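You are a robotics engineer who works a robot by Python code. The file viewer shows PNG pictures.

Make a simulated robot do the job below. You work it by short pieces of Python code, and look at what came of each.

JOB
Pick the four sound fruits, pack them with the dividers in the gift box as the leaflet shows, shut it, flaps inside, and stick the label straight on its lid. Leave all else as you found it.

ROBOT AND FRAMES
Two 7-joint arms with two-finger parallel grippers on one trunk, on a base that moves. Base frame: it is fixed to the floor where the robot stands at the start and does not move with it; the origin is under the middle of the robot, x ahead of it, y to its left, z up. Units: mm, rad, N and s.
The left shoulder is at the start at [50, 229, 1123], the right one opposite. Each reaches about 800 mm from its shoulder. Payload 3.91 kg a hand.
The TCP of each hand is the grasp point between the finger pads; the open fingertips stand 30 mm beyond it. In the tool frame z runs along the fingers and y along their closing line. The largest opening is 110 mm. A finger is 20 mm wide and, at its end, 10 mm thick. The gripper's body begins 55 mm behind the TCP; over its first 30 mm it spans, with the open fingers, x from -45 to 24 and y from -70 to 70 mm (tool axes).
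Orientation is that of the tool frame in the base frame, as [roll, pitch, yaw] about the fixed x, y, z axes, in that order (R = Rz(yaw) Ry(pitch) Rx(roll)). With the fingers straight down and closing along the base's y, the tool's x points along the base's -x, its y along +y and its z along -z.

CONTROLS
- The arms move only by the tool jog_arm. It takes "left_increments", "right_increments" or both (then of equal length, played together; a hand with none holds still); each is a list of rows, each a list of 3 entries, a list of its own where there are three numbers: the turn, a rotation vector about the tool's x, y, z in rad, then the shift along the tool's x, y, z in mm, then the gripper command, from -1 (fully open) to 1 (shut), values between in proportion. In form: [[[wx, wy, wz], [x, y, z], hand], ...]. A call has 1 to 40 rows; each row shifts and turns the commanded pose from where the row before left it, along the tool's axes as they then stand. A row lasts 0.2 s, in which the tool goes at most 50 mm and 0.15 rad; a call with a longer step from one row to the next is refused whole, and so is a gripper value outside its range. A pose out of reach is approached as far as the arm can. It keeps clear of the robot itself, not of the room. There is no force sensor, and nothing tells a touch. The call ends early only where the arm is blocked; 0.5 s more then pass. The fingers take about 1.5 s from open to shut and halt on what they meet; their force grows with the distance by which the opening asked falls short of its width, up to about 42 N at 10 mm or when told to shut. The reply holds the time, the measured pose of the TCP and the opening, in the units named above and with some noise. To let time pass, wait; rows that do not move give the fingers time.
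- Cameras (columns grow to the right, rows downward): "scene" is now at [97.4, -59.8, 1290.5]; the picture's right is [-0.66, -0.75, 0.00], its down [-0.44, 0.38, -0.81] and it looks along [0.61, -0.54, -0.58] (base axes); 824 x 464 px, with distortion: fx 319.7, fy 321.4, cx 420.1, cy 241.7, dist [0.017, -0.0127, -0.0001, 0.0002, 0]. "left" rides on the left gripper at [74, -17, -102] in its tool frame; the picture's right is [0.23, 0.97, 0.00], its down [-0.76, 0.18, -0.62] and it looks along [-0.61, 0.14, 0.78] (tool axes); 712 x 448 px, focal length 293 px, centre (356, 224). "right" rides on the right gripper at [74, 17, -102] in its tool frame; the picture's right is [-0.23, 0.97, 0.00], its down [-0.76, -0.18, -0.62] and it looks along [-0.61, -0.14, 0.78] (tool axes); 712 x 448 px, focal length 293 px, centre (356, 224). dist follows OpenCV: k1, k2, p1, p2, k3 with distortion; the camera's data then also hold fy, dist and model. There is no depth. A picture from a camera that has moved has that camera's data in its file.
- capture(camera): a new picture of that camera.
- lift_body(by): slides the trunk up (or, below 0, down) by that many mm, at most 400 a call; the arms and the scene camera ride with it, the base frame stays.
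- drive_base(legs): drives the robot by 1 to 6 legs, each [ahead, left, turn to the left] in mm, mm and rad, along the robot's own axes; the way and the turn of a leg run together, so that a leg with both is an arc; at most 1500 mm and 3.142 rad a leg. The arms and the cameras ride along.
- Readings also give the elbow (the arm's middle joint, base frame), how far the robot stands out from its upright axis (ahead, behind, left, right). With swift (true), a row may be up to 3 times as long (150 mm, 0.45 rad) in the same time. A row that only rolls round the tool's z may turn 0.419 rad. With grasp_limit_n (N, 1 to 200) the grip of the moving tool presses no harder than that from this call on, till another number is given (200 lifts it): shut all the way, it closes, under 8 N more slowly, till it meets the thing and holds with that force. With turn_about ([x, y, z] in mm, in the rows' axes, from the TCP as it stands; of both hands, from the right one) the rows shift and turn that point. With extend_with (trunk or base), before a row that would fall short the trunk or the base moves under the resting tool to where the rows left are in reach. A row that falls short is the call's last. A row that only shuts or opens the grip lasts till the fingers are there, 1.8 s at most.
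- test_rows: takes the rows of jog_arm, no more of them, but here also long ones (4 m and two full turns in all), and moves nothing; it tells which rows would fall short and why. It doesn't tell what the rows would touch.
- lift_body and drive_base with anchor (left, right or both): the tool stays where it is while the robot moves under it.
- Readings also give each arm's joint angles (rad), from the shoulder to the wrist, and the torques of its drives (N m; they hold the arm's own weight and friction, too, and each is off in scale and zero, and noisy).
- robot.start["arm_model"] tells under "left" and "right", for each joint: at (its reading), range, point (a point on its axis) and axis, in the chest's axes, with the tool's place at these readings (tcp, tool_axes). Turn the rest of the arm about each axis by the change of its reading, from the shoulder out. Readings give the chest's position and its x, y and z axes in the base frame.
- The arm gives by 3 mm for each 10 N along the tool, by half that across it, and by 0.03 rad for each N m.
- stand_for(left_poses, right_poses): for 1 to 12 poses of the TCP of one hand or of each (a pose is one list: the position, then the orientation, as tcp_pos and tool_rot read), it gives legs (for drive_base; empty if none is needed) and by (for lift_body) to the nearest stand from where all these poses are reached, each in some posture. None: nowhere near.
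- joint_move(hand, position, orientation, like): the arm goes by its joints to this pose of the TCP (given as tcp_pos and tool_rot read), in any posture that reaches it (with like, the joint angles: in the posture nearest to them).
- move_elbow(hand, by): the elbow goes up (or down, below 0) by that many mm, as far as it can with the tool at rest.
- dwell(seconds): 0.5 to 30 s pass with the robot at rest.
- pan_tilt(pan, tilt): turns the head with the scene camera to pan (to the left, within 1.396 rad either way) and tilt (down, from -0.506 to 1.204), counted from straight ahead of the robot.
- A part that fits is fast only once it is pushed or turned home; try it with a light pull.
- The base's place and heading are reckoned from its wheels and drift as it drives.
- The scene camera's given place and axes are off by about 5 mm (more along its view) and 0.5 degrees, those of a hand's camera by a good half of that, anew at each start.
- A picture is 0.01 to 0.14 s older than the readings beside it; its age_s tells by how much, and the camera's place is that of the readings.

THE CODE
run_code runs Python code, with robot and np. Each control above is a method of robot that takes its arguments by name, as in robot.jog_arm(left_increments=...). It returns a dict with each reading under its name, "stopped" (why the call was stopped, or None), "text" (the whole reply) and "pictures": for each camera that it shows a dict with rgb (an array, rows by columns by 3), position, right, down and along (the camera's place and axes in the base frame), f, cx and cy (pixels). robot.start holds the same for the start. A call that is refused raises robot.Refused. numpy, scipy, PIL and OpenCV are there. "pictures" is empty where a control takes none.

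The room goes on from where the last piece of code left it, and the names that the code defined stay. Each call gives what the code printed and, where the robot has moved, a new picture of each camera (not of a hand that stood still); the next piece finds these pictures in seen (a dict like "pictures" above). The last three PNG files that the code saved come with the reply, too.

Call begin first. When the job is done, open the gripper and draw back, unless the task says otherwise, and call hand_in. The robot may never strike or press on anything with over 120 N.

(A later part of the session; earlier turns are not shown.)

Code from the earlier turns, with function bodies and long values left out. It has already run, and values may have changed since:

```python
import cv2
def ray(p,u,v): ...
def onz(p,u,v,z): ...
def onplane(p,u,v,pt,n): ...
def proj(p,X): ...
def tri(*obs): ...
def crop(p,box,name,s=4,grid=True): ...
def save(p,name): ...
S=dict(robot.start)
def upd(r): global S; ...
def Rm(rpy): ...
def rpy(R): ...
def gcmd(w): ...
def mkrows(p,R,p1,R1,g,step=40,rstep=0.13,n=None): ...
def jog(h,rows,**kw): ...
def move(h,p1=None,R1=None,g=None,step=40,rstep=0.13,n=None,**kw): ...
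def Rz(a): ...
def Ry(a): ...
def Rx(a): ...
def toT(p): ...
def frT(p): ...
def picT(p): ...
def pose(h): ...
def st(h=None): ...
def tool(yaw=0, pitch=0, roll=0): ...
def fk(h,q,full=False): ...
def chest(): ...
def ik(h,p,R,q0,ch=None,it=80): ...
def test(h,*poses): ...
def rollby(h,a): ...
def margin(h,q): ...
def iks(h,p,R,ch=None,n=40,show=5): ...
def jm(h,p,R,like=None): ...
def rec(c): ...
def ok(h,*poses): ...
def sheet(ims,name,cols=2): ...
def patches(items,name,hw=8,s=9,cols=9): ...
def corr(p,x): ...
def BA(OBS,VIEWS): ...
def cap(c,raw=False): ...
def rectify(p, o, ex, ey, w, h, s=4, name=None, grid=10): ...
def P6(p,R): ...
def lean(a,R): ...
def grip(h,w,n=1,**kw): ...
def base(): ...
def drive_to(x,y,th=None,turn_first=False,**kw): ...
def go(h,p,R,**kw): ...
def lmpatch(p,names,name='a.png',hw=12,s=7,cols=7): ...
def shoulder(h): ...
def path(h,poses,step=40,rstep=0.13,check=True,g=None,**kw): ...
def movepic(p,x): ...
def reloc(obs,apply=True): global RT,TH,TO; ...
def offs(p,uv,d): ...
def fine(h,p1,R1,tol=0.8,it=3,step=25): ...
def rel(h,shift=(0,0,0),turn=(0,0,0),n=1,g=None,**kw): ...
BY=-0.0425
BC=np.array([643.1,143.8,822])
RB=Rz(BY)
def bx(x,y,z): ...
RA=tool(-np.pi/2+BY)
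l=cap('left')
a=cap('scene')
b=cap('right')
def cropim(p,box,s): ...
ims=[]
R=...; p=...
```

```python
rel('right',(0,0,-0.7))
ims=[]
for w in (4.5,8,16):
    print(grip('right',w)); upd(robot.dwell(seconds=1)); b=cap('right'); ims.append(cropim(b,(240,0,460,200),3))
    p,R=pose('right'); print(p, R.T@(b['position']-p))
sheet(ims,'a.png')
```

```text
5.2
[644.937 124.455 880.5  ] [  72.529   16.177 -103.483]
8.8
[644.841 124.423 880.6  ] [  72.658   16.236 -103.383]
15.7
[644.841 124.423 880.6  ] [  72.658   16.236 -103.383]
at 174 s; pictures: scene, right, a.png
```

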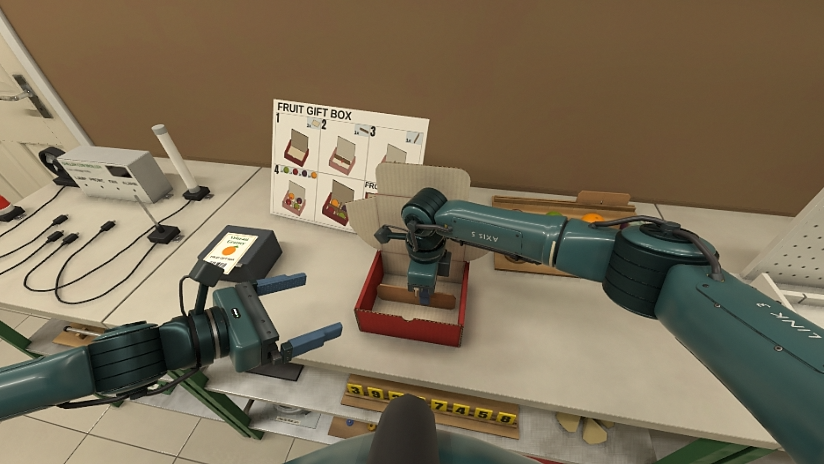

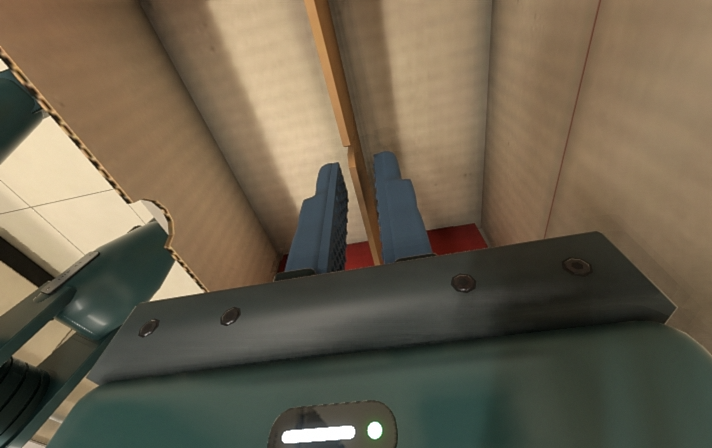

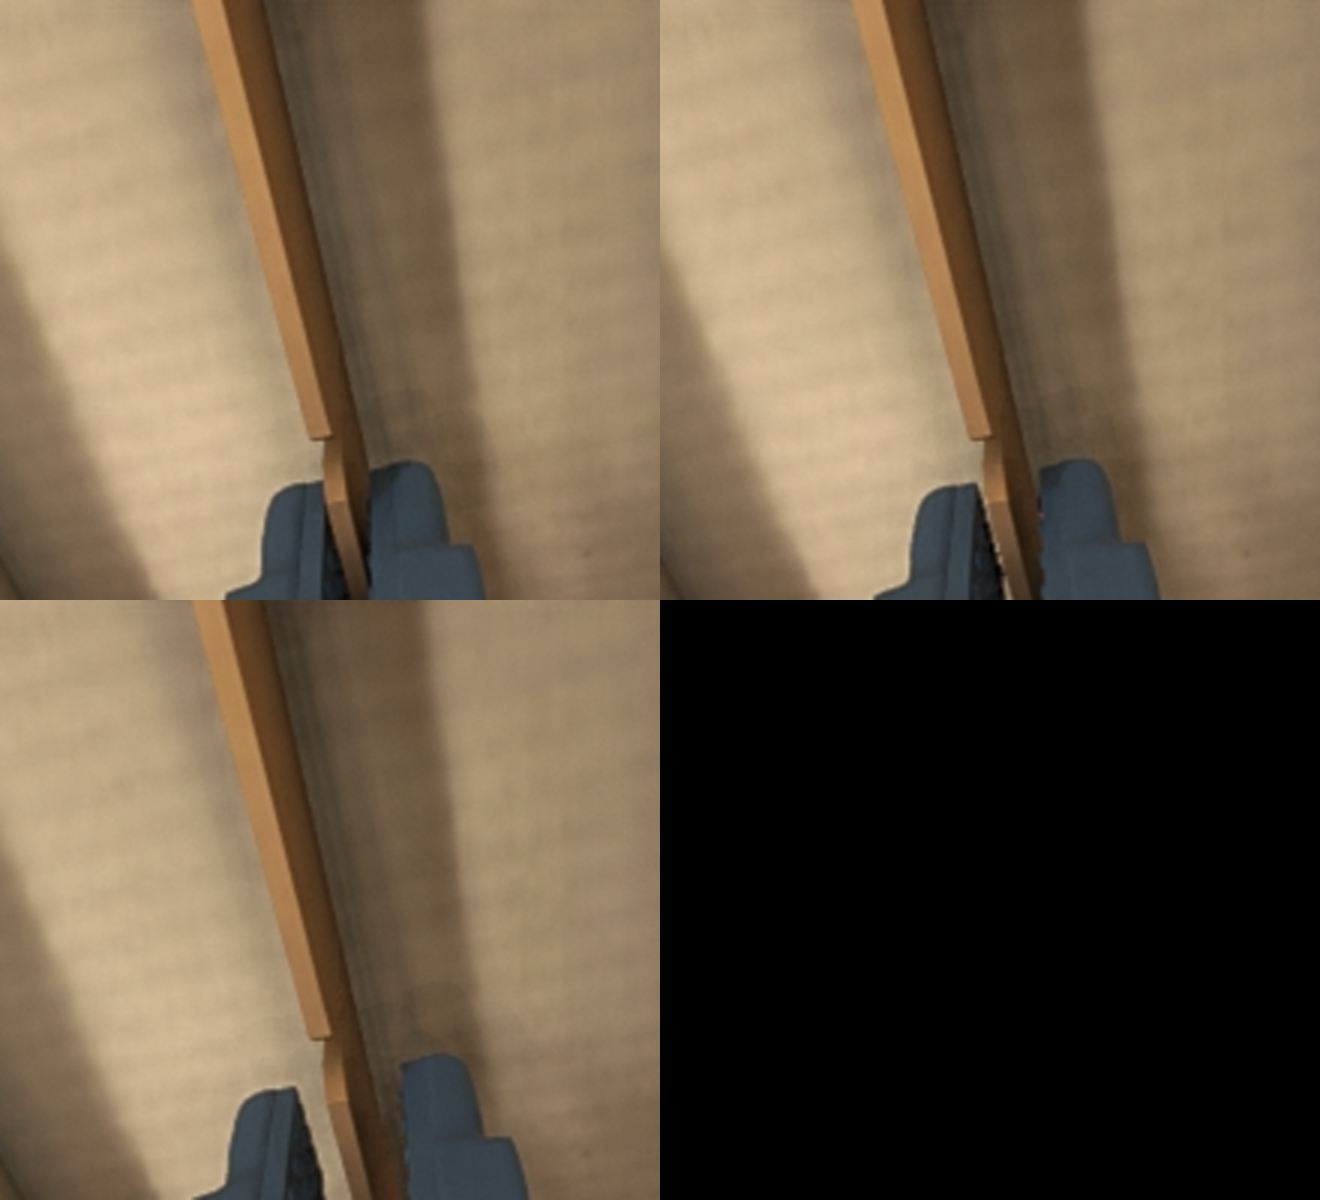

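```python
def camrel(h):
    c=cap(h,raw=True); p,R=pose(h); M=np.array([c['right'],c['down'],c['along']]).T
    return R.T@(c['position']-p), R.T@M
LOG=[]
grip('right',24)
rel('right',(0,0,-40),n=4); upd(robot.dwell(seconds=0.5)); LOG.append(camrel('right'))
go('right',bx(-10,-20,1000),RA); upd(robot.dwell(seconds=0.5)); LOG.append(camrel('right')); b1=cap('right')
go('right',[560,-40,1100],lean(0.3,tool(-np.pi/2))); upd(robot.dwell(seconds=0.5)); LOG.append(camrel('right'))
l=cap('left')
go('left',[400,450,1150],tool(-0.2,0.5,np.pi))
for t,M in LOG: print(t,M.ravel())
sheet([rectify(v,np.r_[BC[:2],875],-RB[:,1],RB[:,0],(-115,115),(-90,90),3) for v in (l,b1)],'a.png',2); st()
```

```text
move err left [-1.899 -0.968  3.1  ] 0.004
[  72.752   17.578 -102.412] [-0.227 -0.761 -0.608  0.974 -0.177 -0.142  0.    -0.624  0.781]
[  72.731   16.446 -102.475] [-0.226 -0.762 -0.607  0.974 -0.176 -0.142  0.001 -0.623  0.782]
[  73.665   17.269 -102.426] [-0.227 -0.76  -0.608  0.974 -0.179 -0.141 -0.002 -0.624  0.781]
left [ 398.1  449.  1153.1] z [ 0.47  -0.098 -0.877] y [-0.202 -0.979  0.001] w 109.8 q [ 1.18  1.9  -0.88  2.44 -1.37  1.19  0.26] el [  34.  580. 1280.]
right [ 558.6  -40.7 1100.8] z [ 0.289  0.009 -0.957] y [ 0.957 -0.003  0.289] w 24.0 q [ 1.5   0.82 -1.32  2.21 -1.79  1.74 -0.09] el [ 475. -335. 1223.]
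t 181.8 base [134.6  58.3] 0.149 chest [ 136.   62. 1236.] stopped None
at 182 s; pictures: scene, right, left, a.png
```

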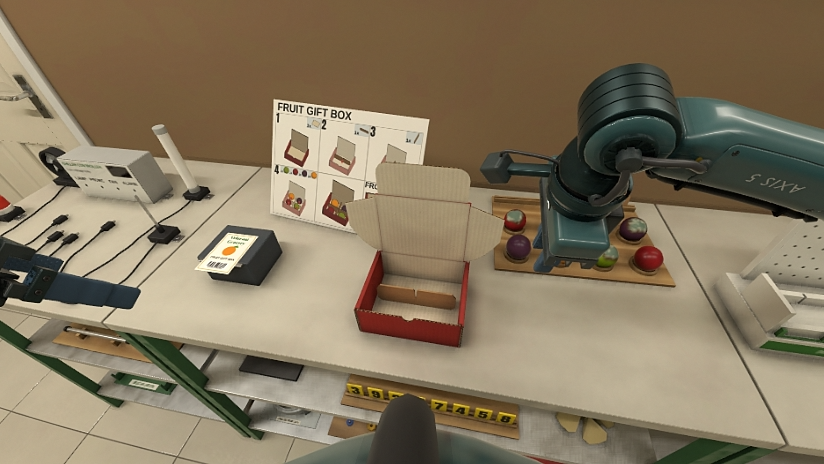

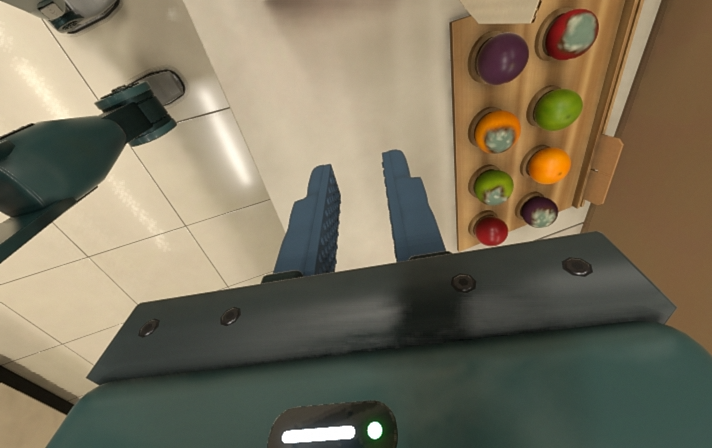

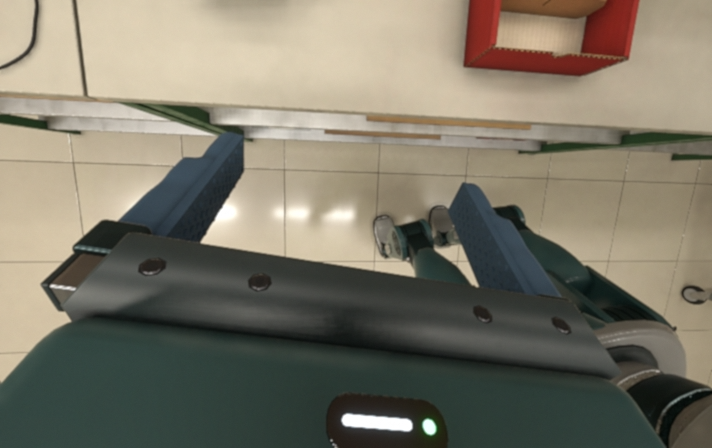

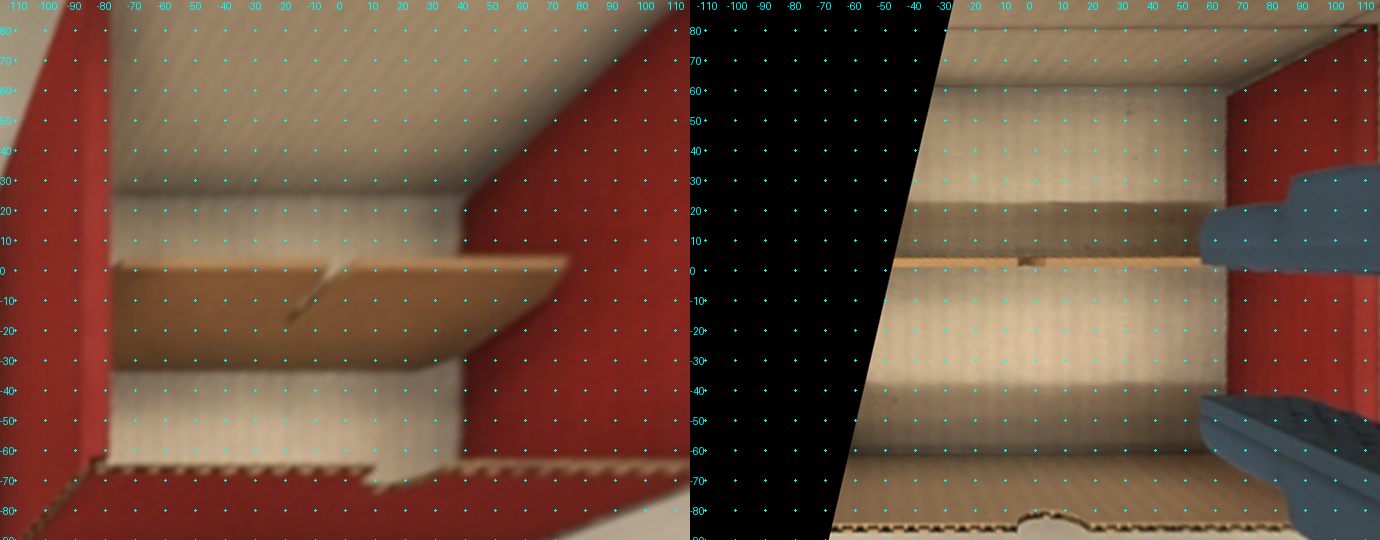

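```python
drive_to(122,-285)
go('right',[700,-290,1110],lean(0.35,tool(-np.pi/2)))
drive_to(base()[0],base()[1],1.31,turn_first=True,anchor='right'); st()
go('right',[900,-300,1130],lean(0.4,tool(-np.pi/2)))
r=upd(robot.pan_tilt(pan=-0.8,tilt=0.7))
r=upd(robot.lift_body(by=-135)); upd(robot.dwell(seconds=0.5)); st('right')
a=cap('scene'); b=cap('right')
uva=lmpatch(a,['FLb','FRb','BRb','labFL','labFR','labBR','FLt','FRt'],'a.png')
uvb=lmpatch(b,['od','ld','trFR','slB'],'b.png',hw=25,s=5)
```

```text
drive [[-63.273, -337.605, 0.0]] -> [ 119.81  -282.064    0.156] dt 3.6 None
drive [[0.0, 0.0, 1.154]] -> [ 122.494 -282.868    1.29 ] dt 9.7 None
left [-118.9  120.5 1153.5] z [ 0.285  0.388 -0.877] y [ 0.807 -0.591  0.001] w 109.8 q [ 1.19  1.89 -0.9   2.44 -1.38  1.19  0.27] el [-390. -159. 1283.]
right [ 700.6 -301.9 1111. ] z [ 0.342 -0.006 -0.94 ] y [ 0.939 -0.015  0.343] w 24.0 q [ 1.55  2.42 -1.37  2.31 -1.76  1.57 -0.39] el [ 509. -568. 1249.]
t 196.6 base [ 122.5 -282.9] 1.29 chest [ 124. -281. 1240.] stopped None
right [ 900.3 -300.8  994.1] z [ 0.394  0.    -0.919] y [0.919 0.001 0.394] w 24.0 q [ 1.48  2.03 -1.3   1.49 -1.82  1.47 -0.82] el [ 599. -491. 1108.]
t 202.5 base [ 122.5 -282.9] 1.29 chest [ 123. -281. 1094.] stopped None
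at 202 s; pictures: scene, right, left, a.png, b.png
```

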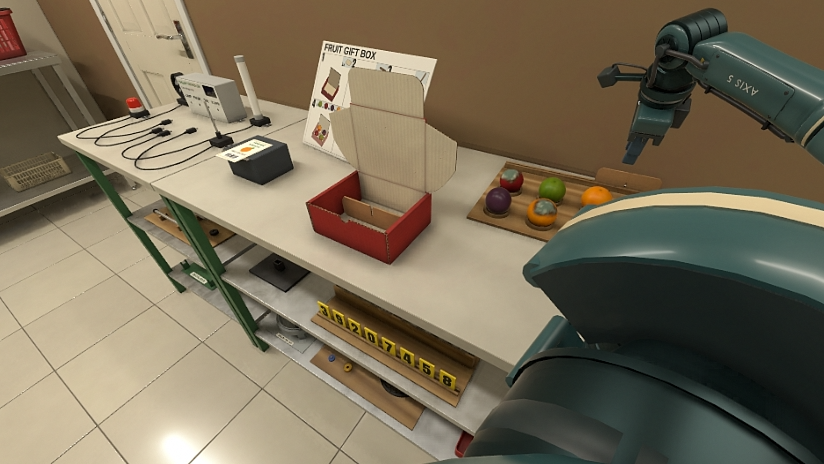

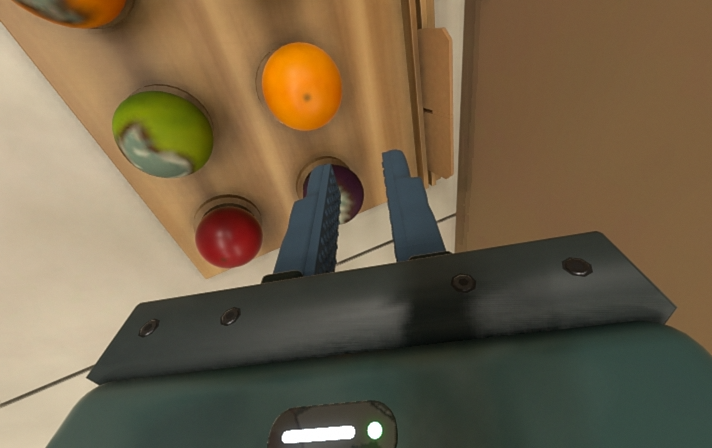

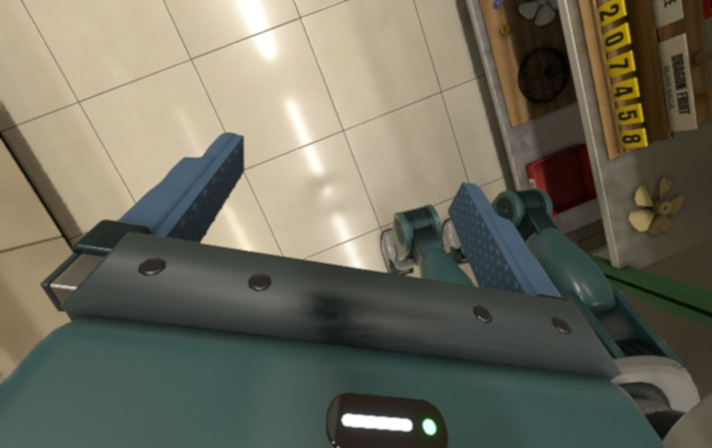

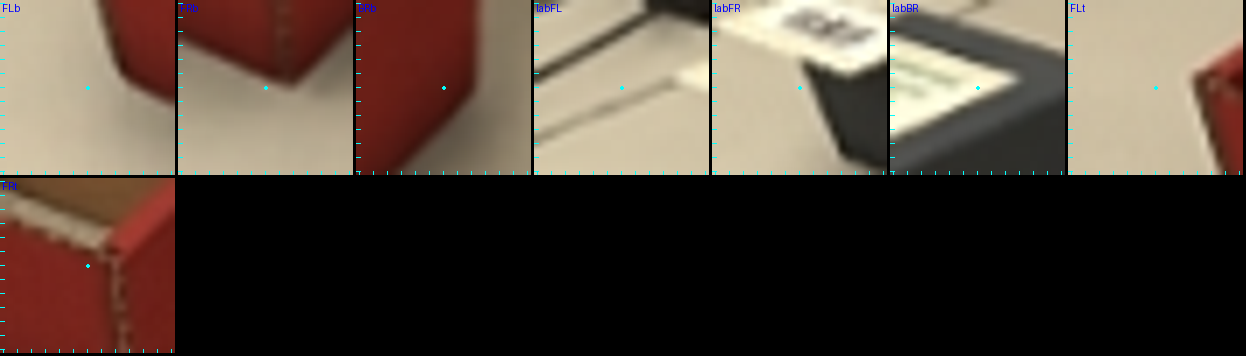

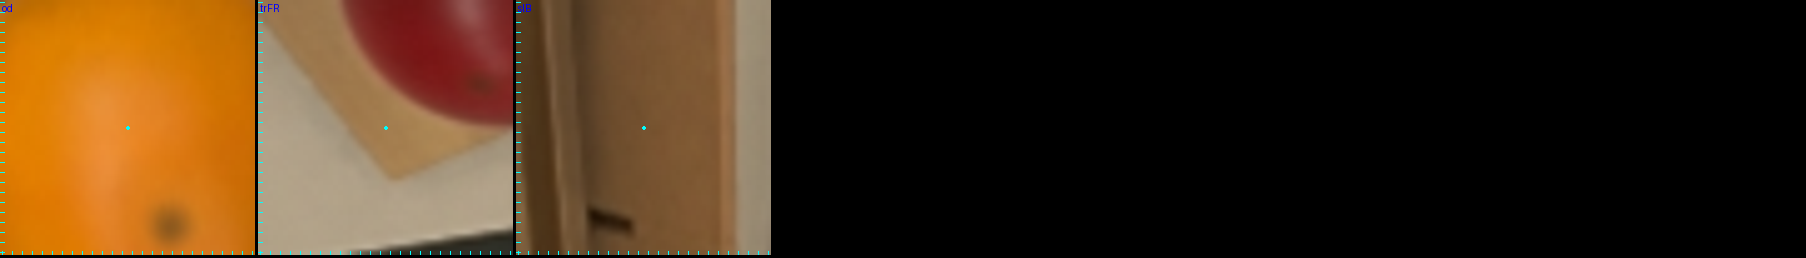

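```python
obs=offs(a,uva,dict(FLb=(5,-1.6),FRb=(3.6,0),BRb=(4.4,0),labFL=(7.3,-1.4),labFR=(7,-1.6),labBR=(6,-1.3),FLt=(5,-1.3),FRt=(4.2,-1.5)))+offs(b,uvb,dict(od=(8.5,19.4),trFR=(1.8,10.6),slB=(-2.2,19.8)))
reloc(obs); print(base())
drive_to(164,-280); print(shoulder('right'), 'edge gap',486+0.04*base()[1]-base()[0]-295)
RBp=lean(0.155,tool(-np.pi/2,0.2))
tipB=np.array([1037.5-23*np.tan(0.155),-340.5,858]); PB=tipB-30*RBp[:,2]
print(PB,ok('right',(PB-60*RBp[:,2],RBp),(PB,RBp)))
go('right',PB-45*RBp[:,2],RBp); upd(robot.dwell(seconds=0.5)); st('right')
b=cap('right'); _=rectify(b,[0,0,877],[0,-1,0],[1,0,0],(240,390),(1000,1100),8,'a.png')
```

```text
drift [-4.211 -4.548  0.02 ] res [ 0.2  0.1  0.4 -0.3  0.3  0.   0.3 -0.3  0.3 -0.1  0.6 -0.   0.5 -0.   0.3  0.5 -3.2  2.3 -0.1 -2.   1.3 -1.4]
[ 123.902 -284.916    1.31 ]
drive [[15.105, -37.468, 0.0]] -> [ 167.989 -284.958    1.312] dt 1.2 None
[ 397.799 -290.378 1094.231] edge gap 11.612323735977043
[1029.367 -334.54   887.05 ] True
move err right [-3.114 -2.892 -0.524] 0.004
right [1021.4 -327.8  929.8] z [ 0.15  -0.2   -0.968] y [ 0.988 -0.002  0.154] w 24.0 q [ 1.35  1.61 -1.27  0.62 -1.87  1.54 -1.24] el [ 702. -365. 1103.]
t 205.4 base [ 168.2 -285. ] 1.312 chest [ 164. -280. 1094.] stopped None
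at 205 s; pictures: scene, right, left, a.png
```

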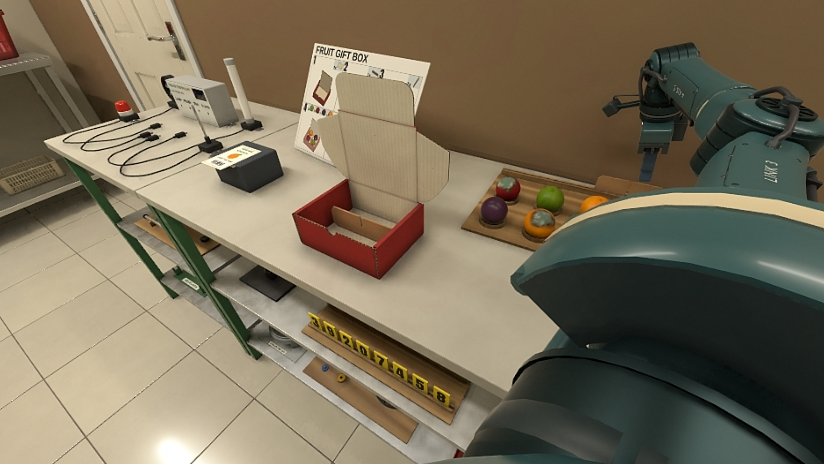

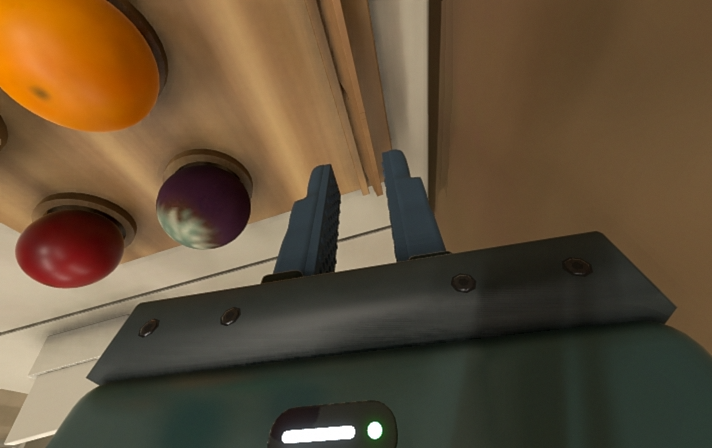

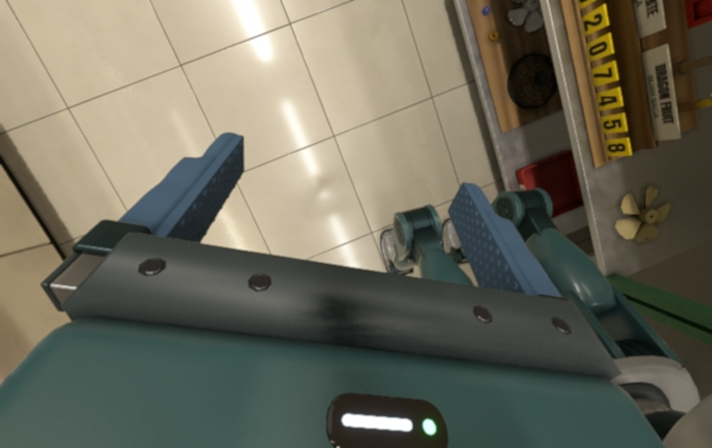

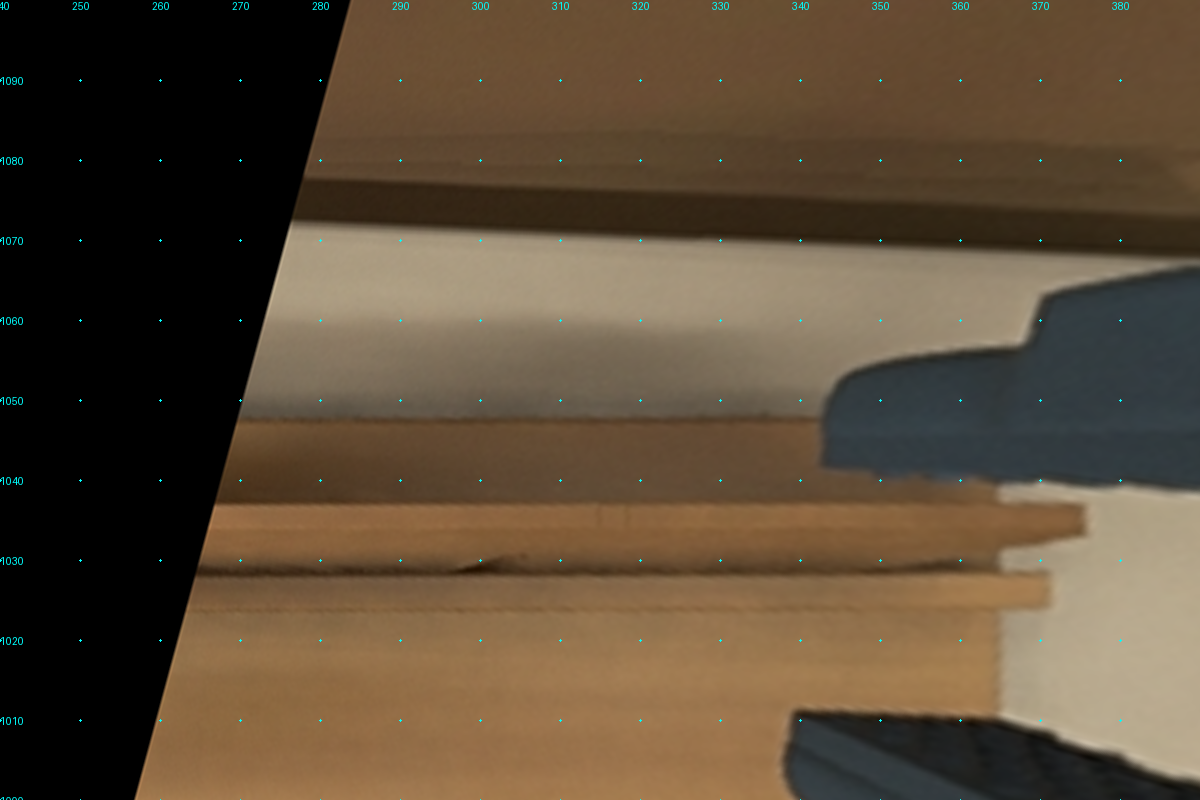

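```python
RBp=lean(0.145,tool(-np.pi/2,0.2))
tipB=np.array([1035.7-23*np.tan(0.145),-340.7,857]); PB=tipB-30*RBp[:,2]
go('right',PB,RBp,step=12); upd(robot.dwell(seconds=0.5)); st('right')
ims=[cropim(cap('right'),(240,0,460,220),3)]
for w in (12,7,1.5):
    print(grip('right',w)); ims.append(cropim(cap('right'),(240,0,460,220),3))
upd(robot.dwell(seconds=0.5)); st('right'); PBg=pose('right')
sheet(ims,'a.png')
```

```text
right [1027.  -334.6  885.5] z [ 0.139 -0.199 -0.97 ] y [ 0.99  -0.     0.142] w 24.0 q [ 1.24  1.54 -1.38  0.46 -1.67  1.41 -1.31] el [ 706. -345. 1090.]
t 207.2 base [ 168.2 -285. ] 1.312 chest [ 164. -280. 1094.] stopped None
11.7
7.0
1.6
right [1027.4 -335.2  885.4] z [ 0.133 -0.201 -0.97 ] y [0.991 0.004 0.135] w 1.6 q [ 1.24  1.54 -1.38  0.45 -1.67  1.42 -1.32] el [ 705. -343. 1089.]
t 210.0 base [ 168.2 -285. ] 1.312 chest [ 164. -280. 1094.] stopped None
at 210 s; pictures: scene, right, a.png
```

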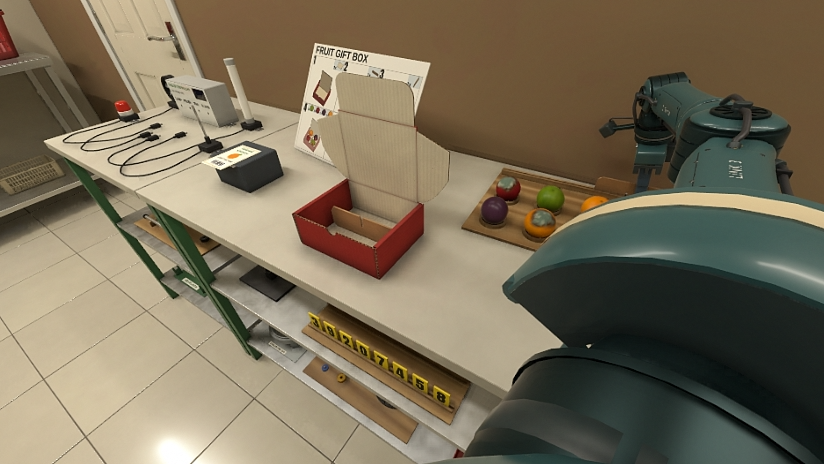

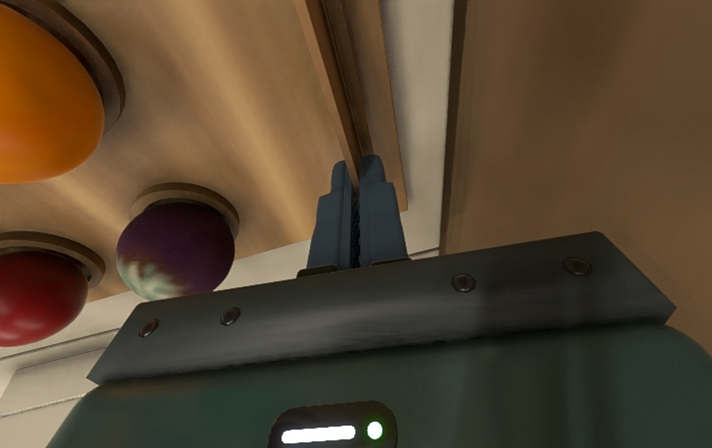

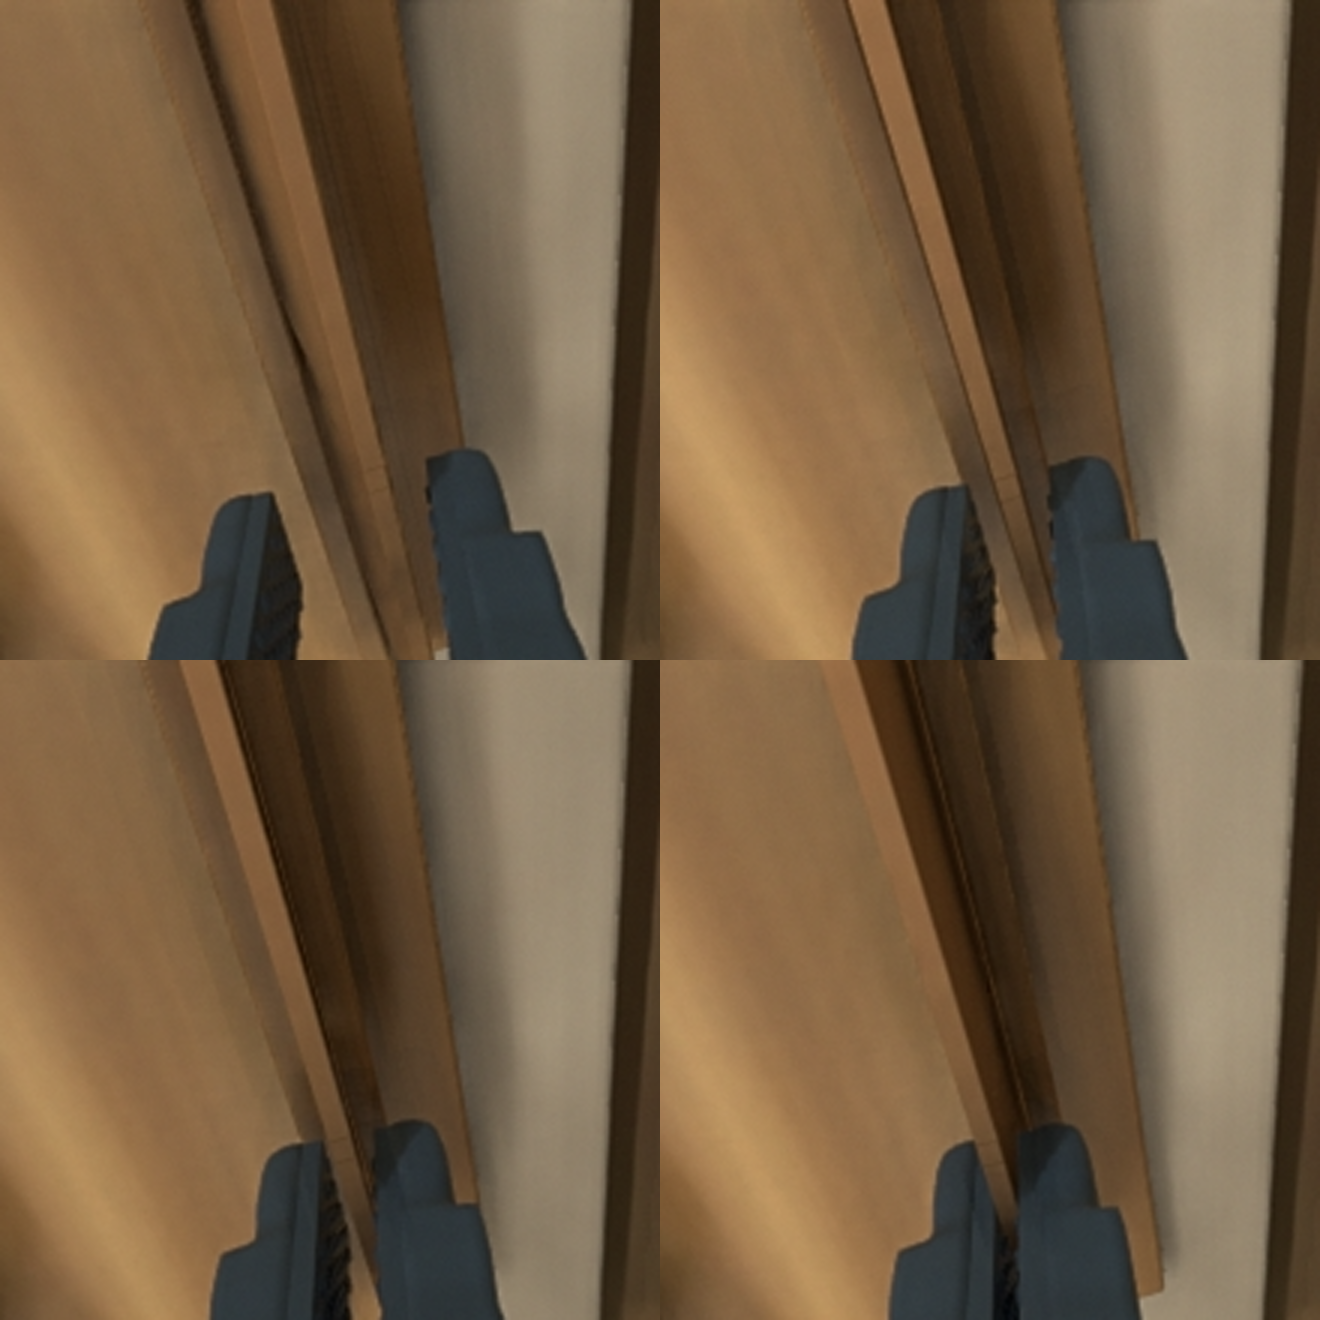

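```python
up=np.array([np.sin(0.2),0,-np.cos(0.2)]); p,R=pose('right'); print('up dir',R@up, R@(up*[-1,1,1]))
if abs((R@up)[1])>0.05: up=up*[-1,1,1]
rel('right',20*up,n=5,g=1.0); rel('right',50*up,n=3); st('right')
r=upd(robot.lift_body(by=140))
go('right',[800,-300,1110],lean(0.35,tool(-np.pi/2)))
drive_to(122,-285)
go('right',[700,-280,1110],lean(0.35,tool(-np.pi/2)))
drive_to(base()[0],base()[1],0.13,turn_first=True,anchor='right')
go('right',[560,-300,1110],lean(0.3,tool(-np.pi/2)))
drive_to(135,60); st()
r=upd(robot.pan_tilt(pan=0,tilt=0.75))
a=cap('scene'); uva=lmpatch(a,['FLb','FRb','BLt','BRt','labFL','labFR','labBR','FLt','FRt','trFL'],'a.png')
```

```text
up dir [-0.126  0.392  0.911] [-0.135  0.002  0.991]
right [1017.5 -333.1  955.3] z [ 0.141 -0.201 -0.969] y [0.99  0.001 0.144] w 1.5 q [ 1.39  1.62 -1.15  0.62 -1.99  1.63 -1.28] el [ 703. -364. 1101.]
t 212.6 base [ 168.2 -285. ] 1.312 chest [ 164. -280. 1094.] stopped None
drive [[-11.858, 44.664, 0.0]] -> [ 116.828 -279.234    1.307] dt 1.4 None
move err right [0.741 0.923 3.1  ] 0.004
drive [[0.0, 0.0, -1.177]] -> [ 117.881 -275.581    0.151] dt 9.7 None
drive [[67.368, 329.234, 0.0]] -> [130.203  51.333   0.153] dt 3.3 None
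left [ 395.2  445.1 1157.2] z [ 0.473 -0.098 -0.876] y [-0.201 -0.98   0.001] w 109.8 q [ 1.19  1.89 -0.87  2.43 -1.37  1.21  0.27] el [  32.  575. 1281.]
right [ 572.9   36.  1109.6] z [ 0.292 -0.001 -0.956] y [ 0.956 -0.004  0.292] w 1.5 q [ 1.56  0.53 -1.38  1.99 -1.81  1.75 -0.01] el [ 509. -260. 1237.]
t 233.1 base [130.2  51.3] 0.153 chest [ 131.   59. 1238.] stopped None
at 235 s; pictures: scene, right, left, a.png
```

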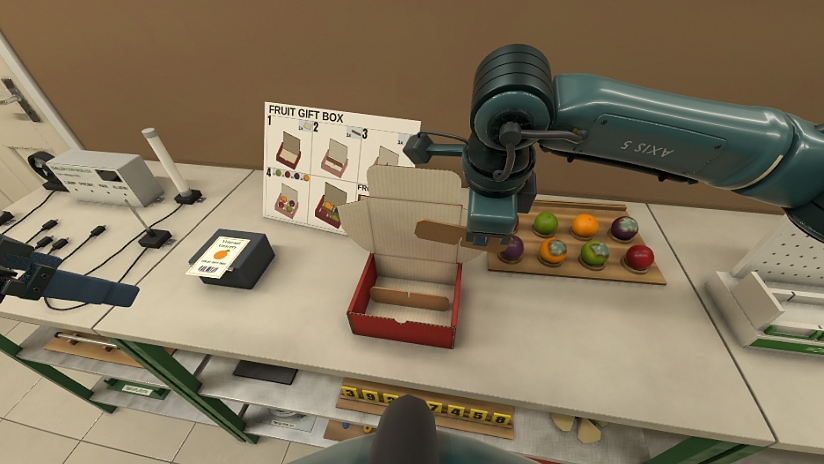

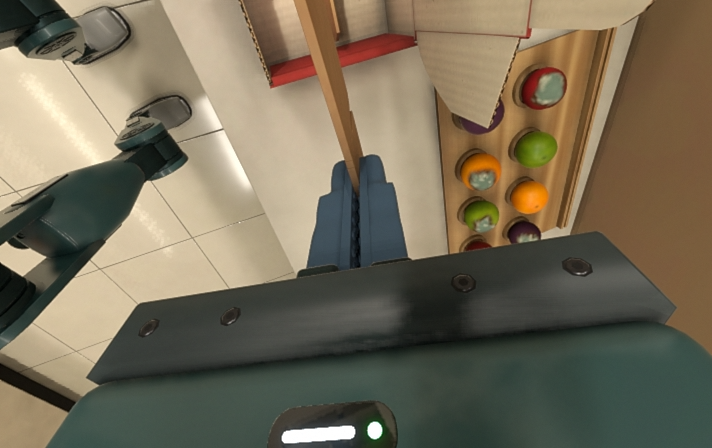

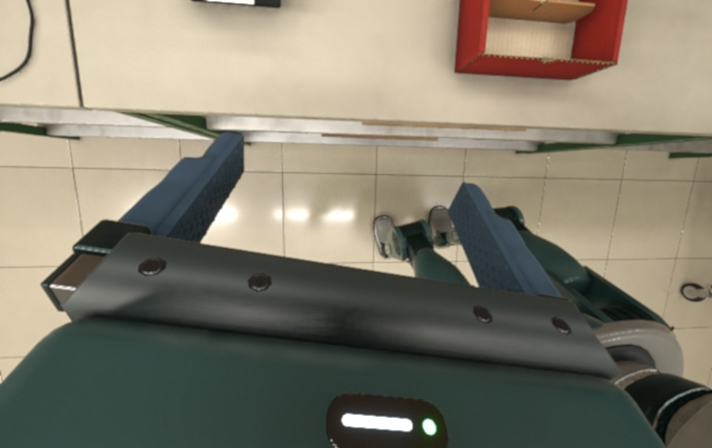

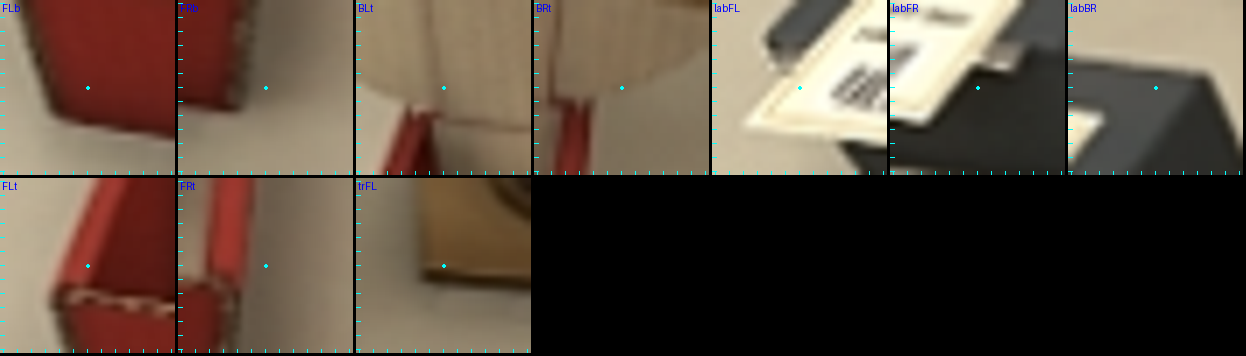

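```python
obs=offs(a,uva,dict(FLb=(-4.6,4.2),FRb=(-3.3,3.2),BLt=(-4.7,3),BRt=(-4,1.8),labFL=(-8.2,5.5),labFR=(-6.3,5.2),labBR=(-7.3,3.8),FLt=(-5.3,3.8),FRt=(-4,3.2),trFL=(-3.3,2)))
reloc(obs); print(base())
RBi=tool(BY,0.2)
print(ok('right',(bx(-40,-20,1040),tool(-0.7,0.2)),(bx(10,0,1000),RBi),(bx(21,0,884),RBi)))
path('right',[(bx(-40,-20,1040),tool(-0.7,0.2)),(bx(10,0,1000),RBi)]); st('right')
print(ok('left',([560,430,1060],tool(-1.0,1.0,np.pi)),([610,370,960],tool(-1.4,1.25,np.pi))))
```

```text
drift [ 6.648  1.892 -0.014] res [ 0.1 -0.  -0.1 -0.  -0.1 -0.  -0.1  0.2  0.1 -0.1 -0.5 -0.1  0.3  0.   0.2  0.2  0.2  0.  -0.3 -0.2]
[137.447  51.101   0.138]
True
right [653.9 143.7 999.6] z [ 0.199 -0.009 -0.98 ] y [ 0.041  0.999 -0.001] w 1.5 q [ 1.48  0.13 -1.62  1.32 -1.84  1.46 -1.74] el [ 526. -141. 1209.]
t 237.7 base [137.5  51.1] 0.138 chest [ 138.   57. 1239.] stopped None
True
at 238 s; pictures: scene, right
```

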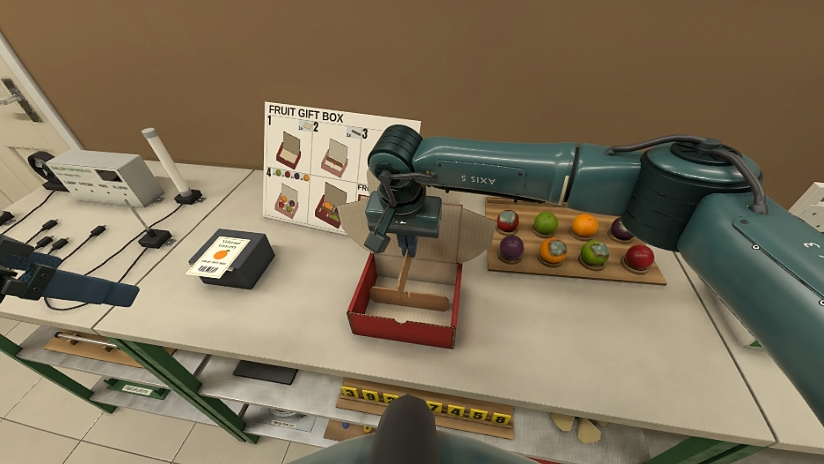

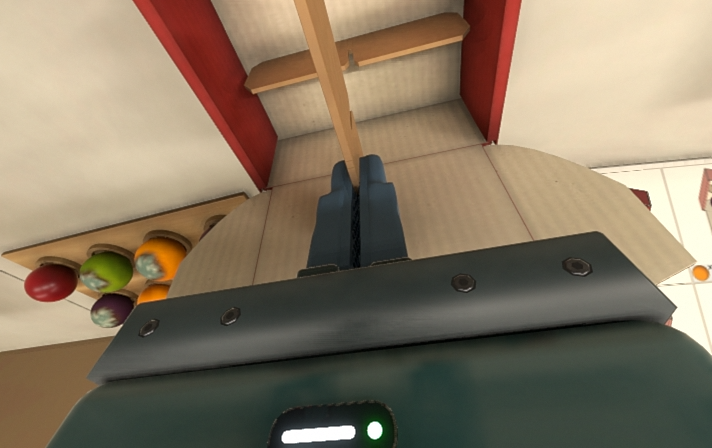

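```python
path('left',[([560,430,1060],tool(-1.0,1.0,np.pi)),([610,350,970],tool(-1.4,1.15,np.pi))]); st('left')
go('right',bx(21,0,950),RBi,step=20); upd(robot.dwell(seconds=0.5)); st('right')
def views():
    global l,b
    l=cap('left'); b=cap('right')
    i1=rectify(l,np.r_[BC[:2],0],-RB[:,0],[0,0,1],(-85,85),(820,960),4.5)
    i2=rectify(b,np.r_[BC[:2],875],-RB[:,1],RB[:,0],(-85,85),(-70,70),4.5)
    sheet([i1,i2],'a.png',2)
views()
```

```text
left [611.1 347.8 969.4] z [ 0.155 -0.9   -0.407] y [-0.986 -0.169 -0.001] w 109.8 q [ 0.99  0.93 -1.26  1.25 -0.62  1.16 -1.7 ] el [ 296.  551. 1131.]
t 241.1 base [137.4  51.1] 0.138 chest [ 138.   56. 1237.] stopped None
right [662.4 142.9 949.2] z [ 0.201 -0.007 -0.98 ] y [0.043 0.999 0.002] w 1.5 q [ 1.41  0.1  -1.66  1.24 -1.89  1.37 -1.78] el [ 523. -131. 1183.]
t 242.7 base [137.4  51.1] 0.138 chest [ 138.   56. 1237.] stopped None
at 243 s; pictures: scene, right, left, a.png
```

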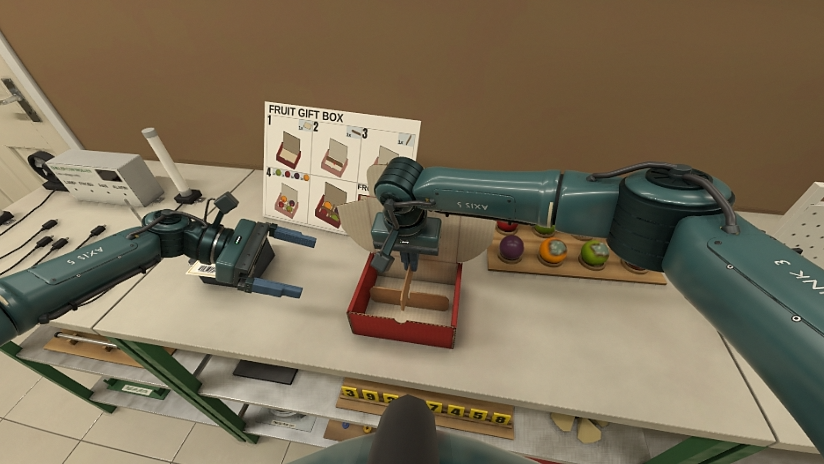

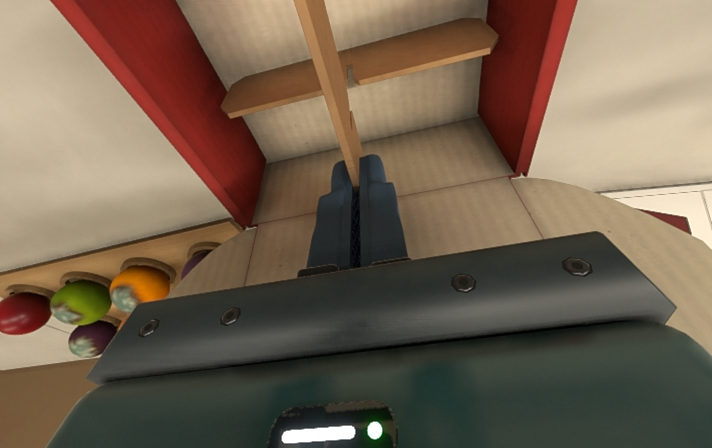

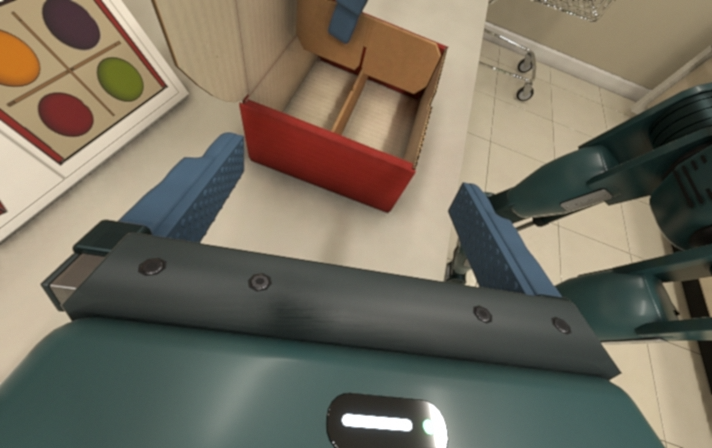

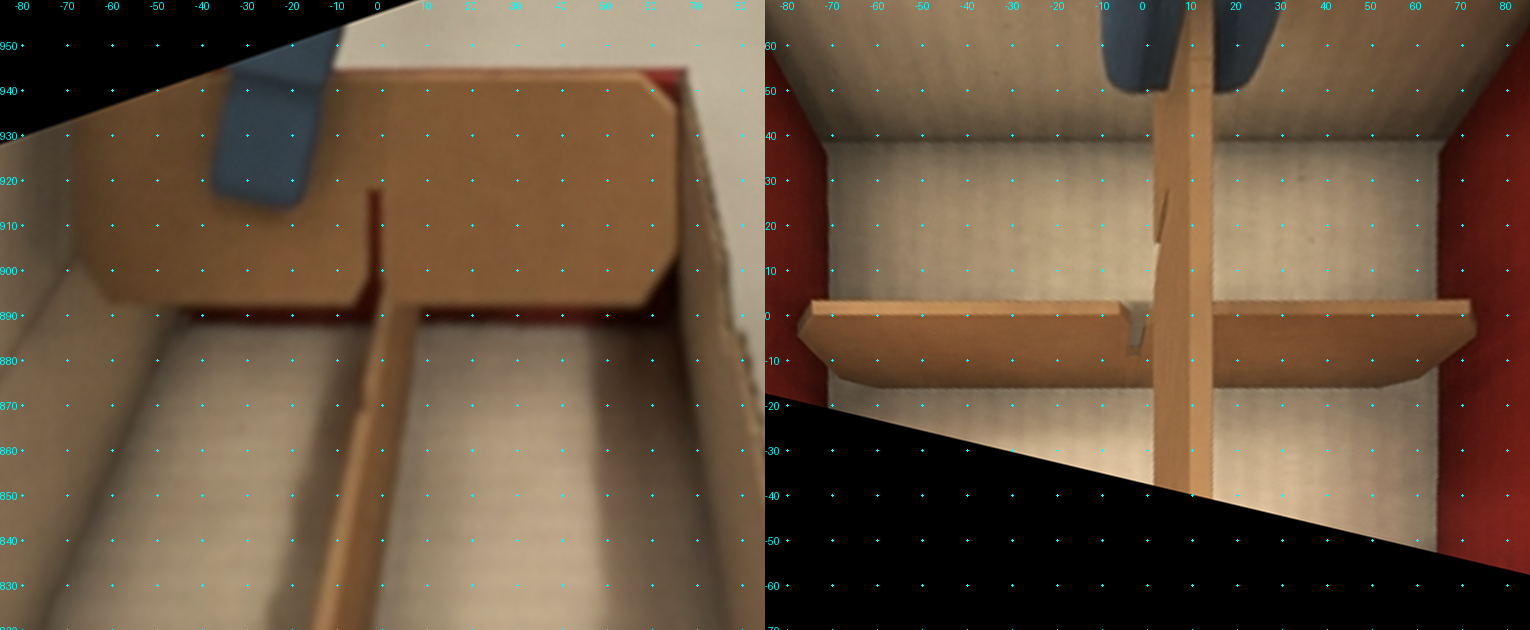

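```python
def tobox(X): 
    X=np.array(X,float); return np.r_[(RB.T@(X-BC))[:2],X[2]]
print('cam',tobox(b['position']),'tcp',tobox(pose('right')[0]))
g=b['rgb'].astype(float)
for v in (5,20,95,105):
    row=g[v-1:v+2,285:365].mean(0); d=np.linalg.norm(np.diff(row,axis=0),axis=1)
    pk=[i for i in range(1,len(d)-1) if d[i]>d[i-1] and d[i]>=d[i+1] and d[i]>9]
    out=[]
    for i in pk:
        o=0.5*(d[i-1]-d[i+1])/(d[i-1]-2*d[i]+d[i+1]); u=285+i+0.5+o
        out.append((round(u,1),int(d[i]),round(tobox(onz(b,u,v,941.5))[1],1),round(tobox(onz(b,u,v,891.5))[1],1)))
    print(v,out)
crop(b,(280,0,420,180),'a.png',6)
```

```text
cam [ -70.53    13.703 1035.637] tcp [ 19.323  -0.094 949.2  ]
5 [(np.float64(294.5), 73, np.float64(-2.8), np.float64(-11.6)), (np.float64(306.5), 30, np.float64(0.3), np.float64(-6.9)), (np.float64(324.7), 84, np.float64(4.9), np.float64(0.2))]
20 [(np.float64(299.4), 59, np.float64(-2.8), np.float64(-11.5)), (np.float64(310.8), 32, np.float64(0.2), np.float64(-6.9)), (np.float64(328.5), 90, np.float64(4.9), np.float64(0.2))]
95 [(np.float64(316.8), 11, np.float64(-4.9), np.float64(-14.7)), (np.float64(320.4), 12, np.float64(-3.7), np.float64(-13.0)), (np.float64(323.6), 19, np.float64(-2.7), np.float64(-11.4)), (np.float64(332.8), 22, np.float64(0.2), np.float64(-7.0)), (np.float64(347.5), 92, np.float64(4.8), np.float64(0.1))]
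105 [(np.float64(326.5), 64, np.float64(-2.8), np.float64(-11.6)), (np.float64(335.7), 28, np.float64(0.2), np.float64(-7.0)), (np.float64(348.6), 72, np.float64(4.4), np.float64(-0.5))]
at 243 s; pictures: a.png
```

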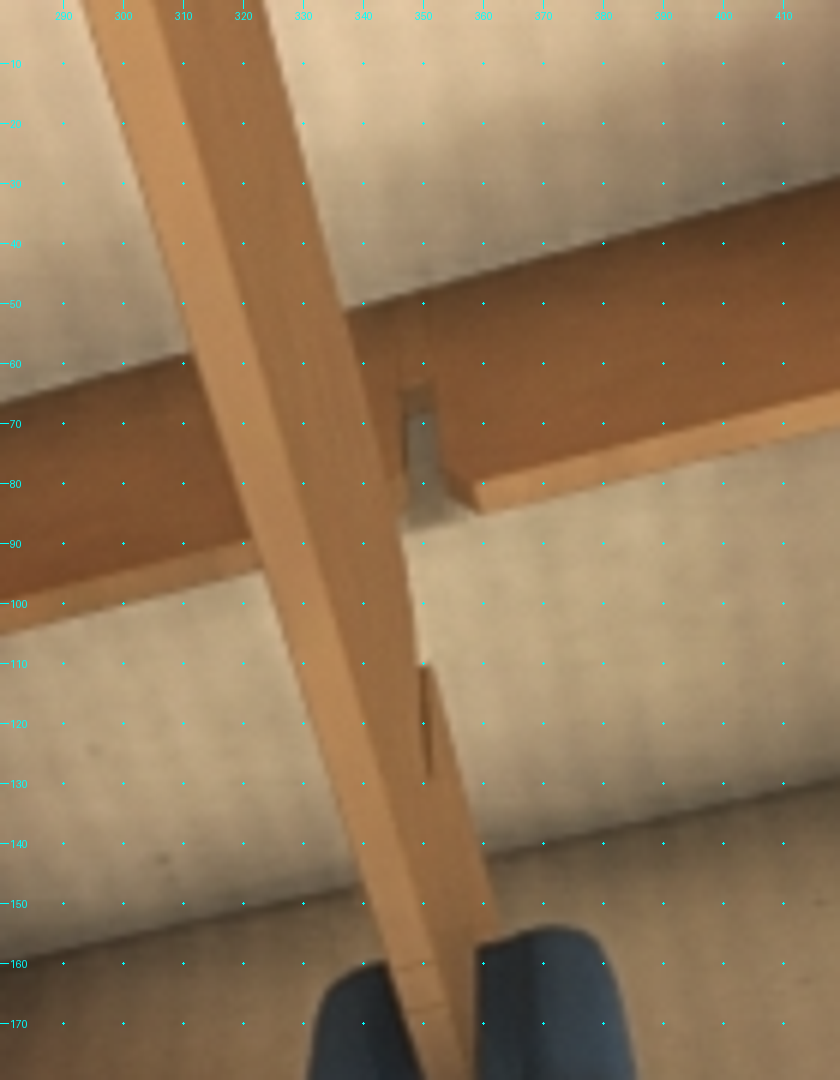

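```python
print('B marks',tobox(onz(b,347,160.3,941.5)),tobox(onz(b,350,166.8,941.5)))
print('A mouth L',tobox(onz(b,358.8,79.5,875)),tobox(onz(b,359.5,85,875)),'A slot bottom',tobox(onz(b,346.5,64,850)),tobox(onz(b,351.7,62.8,850)))
def relw(h,d,n=1,**kw):
    p,R=pose(h); return rel(h,R.T@(RB@np.array(d,float)),n=n,**kw)
relw('right',(0,2.7,-12),n=3); upd(robot.dwell(seconds=0.7)); st('right'); views()
crop(b,(280,0,420,180),'b.png',6)
```

```text
B marks [  0.31   -1.745 941.5  ] [  3.77   -1.363 941.5  ]
A mouth L [ -0.007   6.574 875.   ] [  2.955   6.316 875.   ] A slot bottom [  0.355   0.266 850.   ] [  0.44    3.439 850.   ]
right [663.3 145.8 937.7] z [ 0.201 -0.007 -0.98 ] y [0.043 0.999 0.002] w 1.5 q [ 1.39  0.09 -1.68  1.21 -1.9   1.35 -1.78] el [ 520. -131. 1181.]
t 244.2 base [137.4  51.1] 0.138 chest [ 138.   56. 1237.] stopped None
at 244 s; pictures: scene, right, a.png, b.png
```

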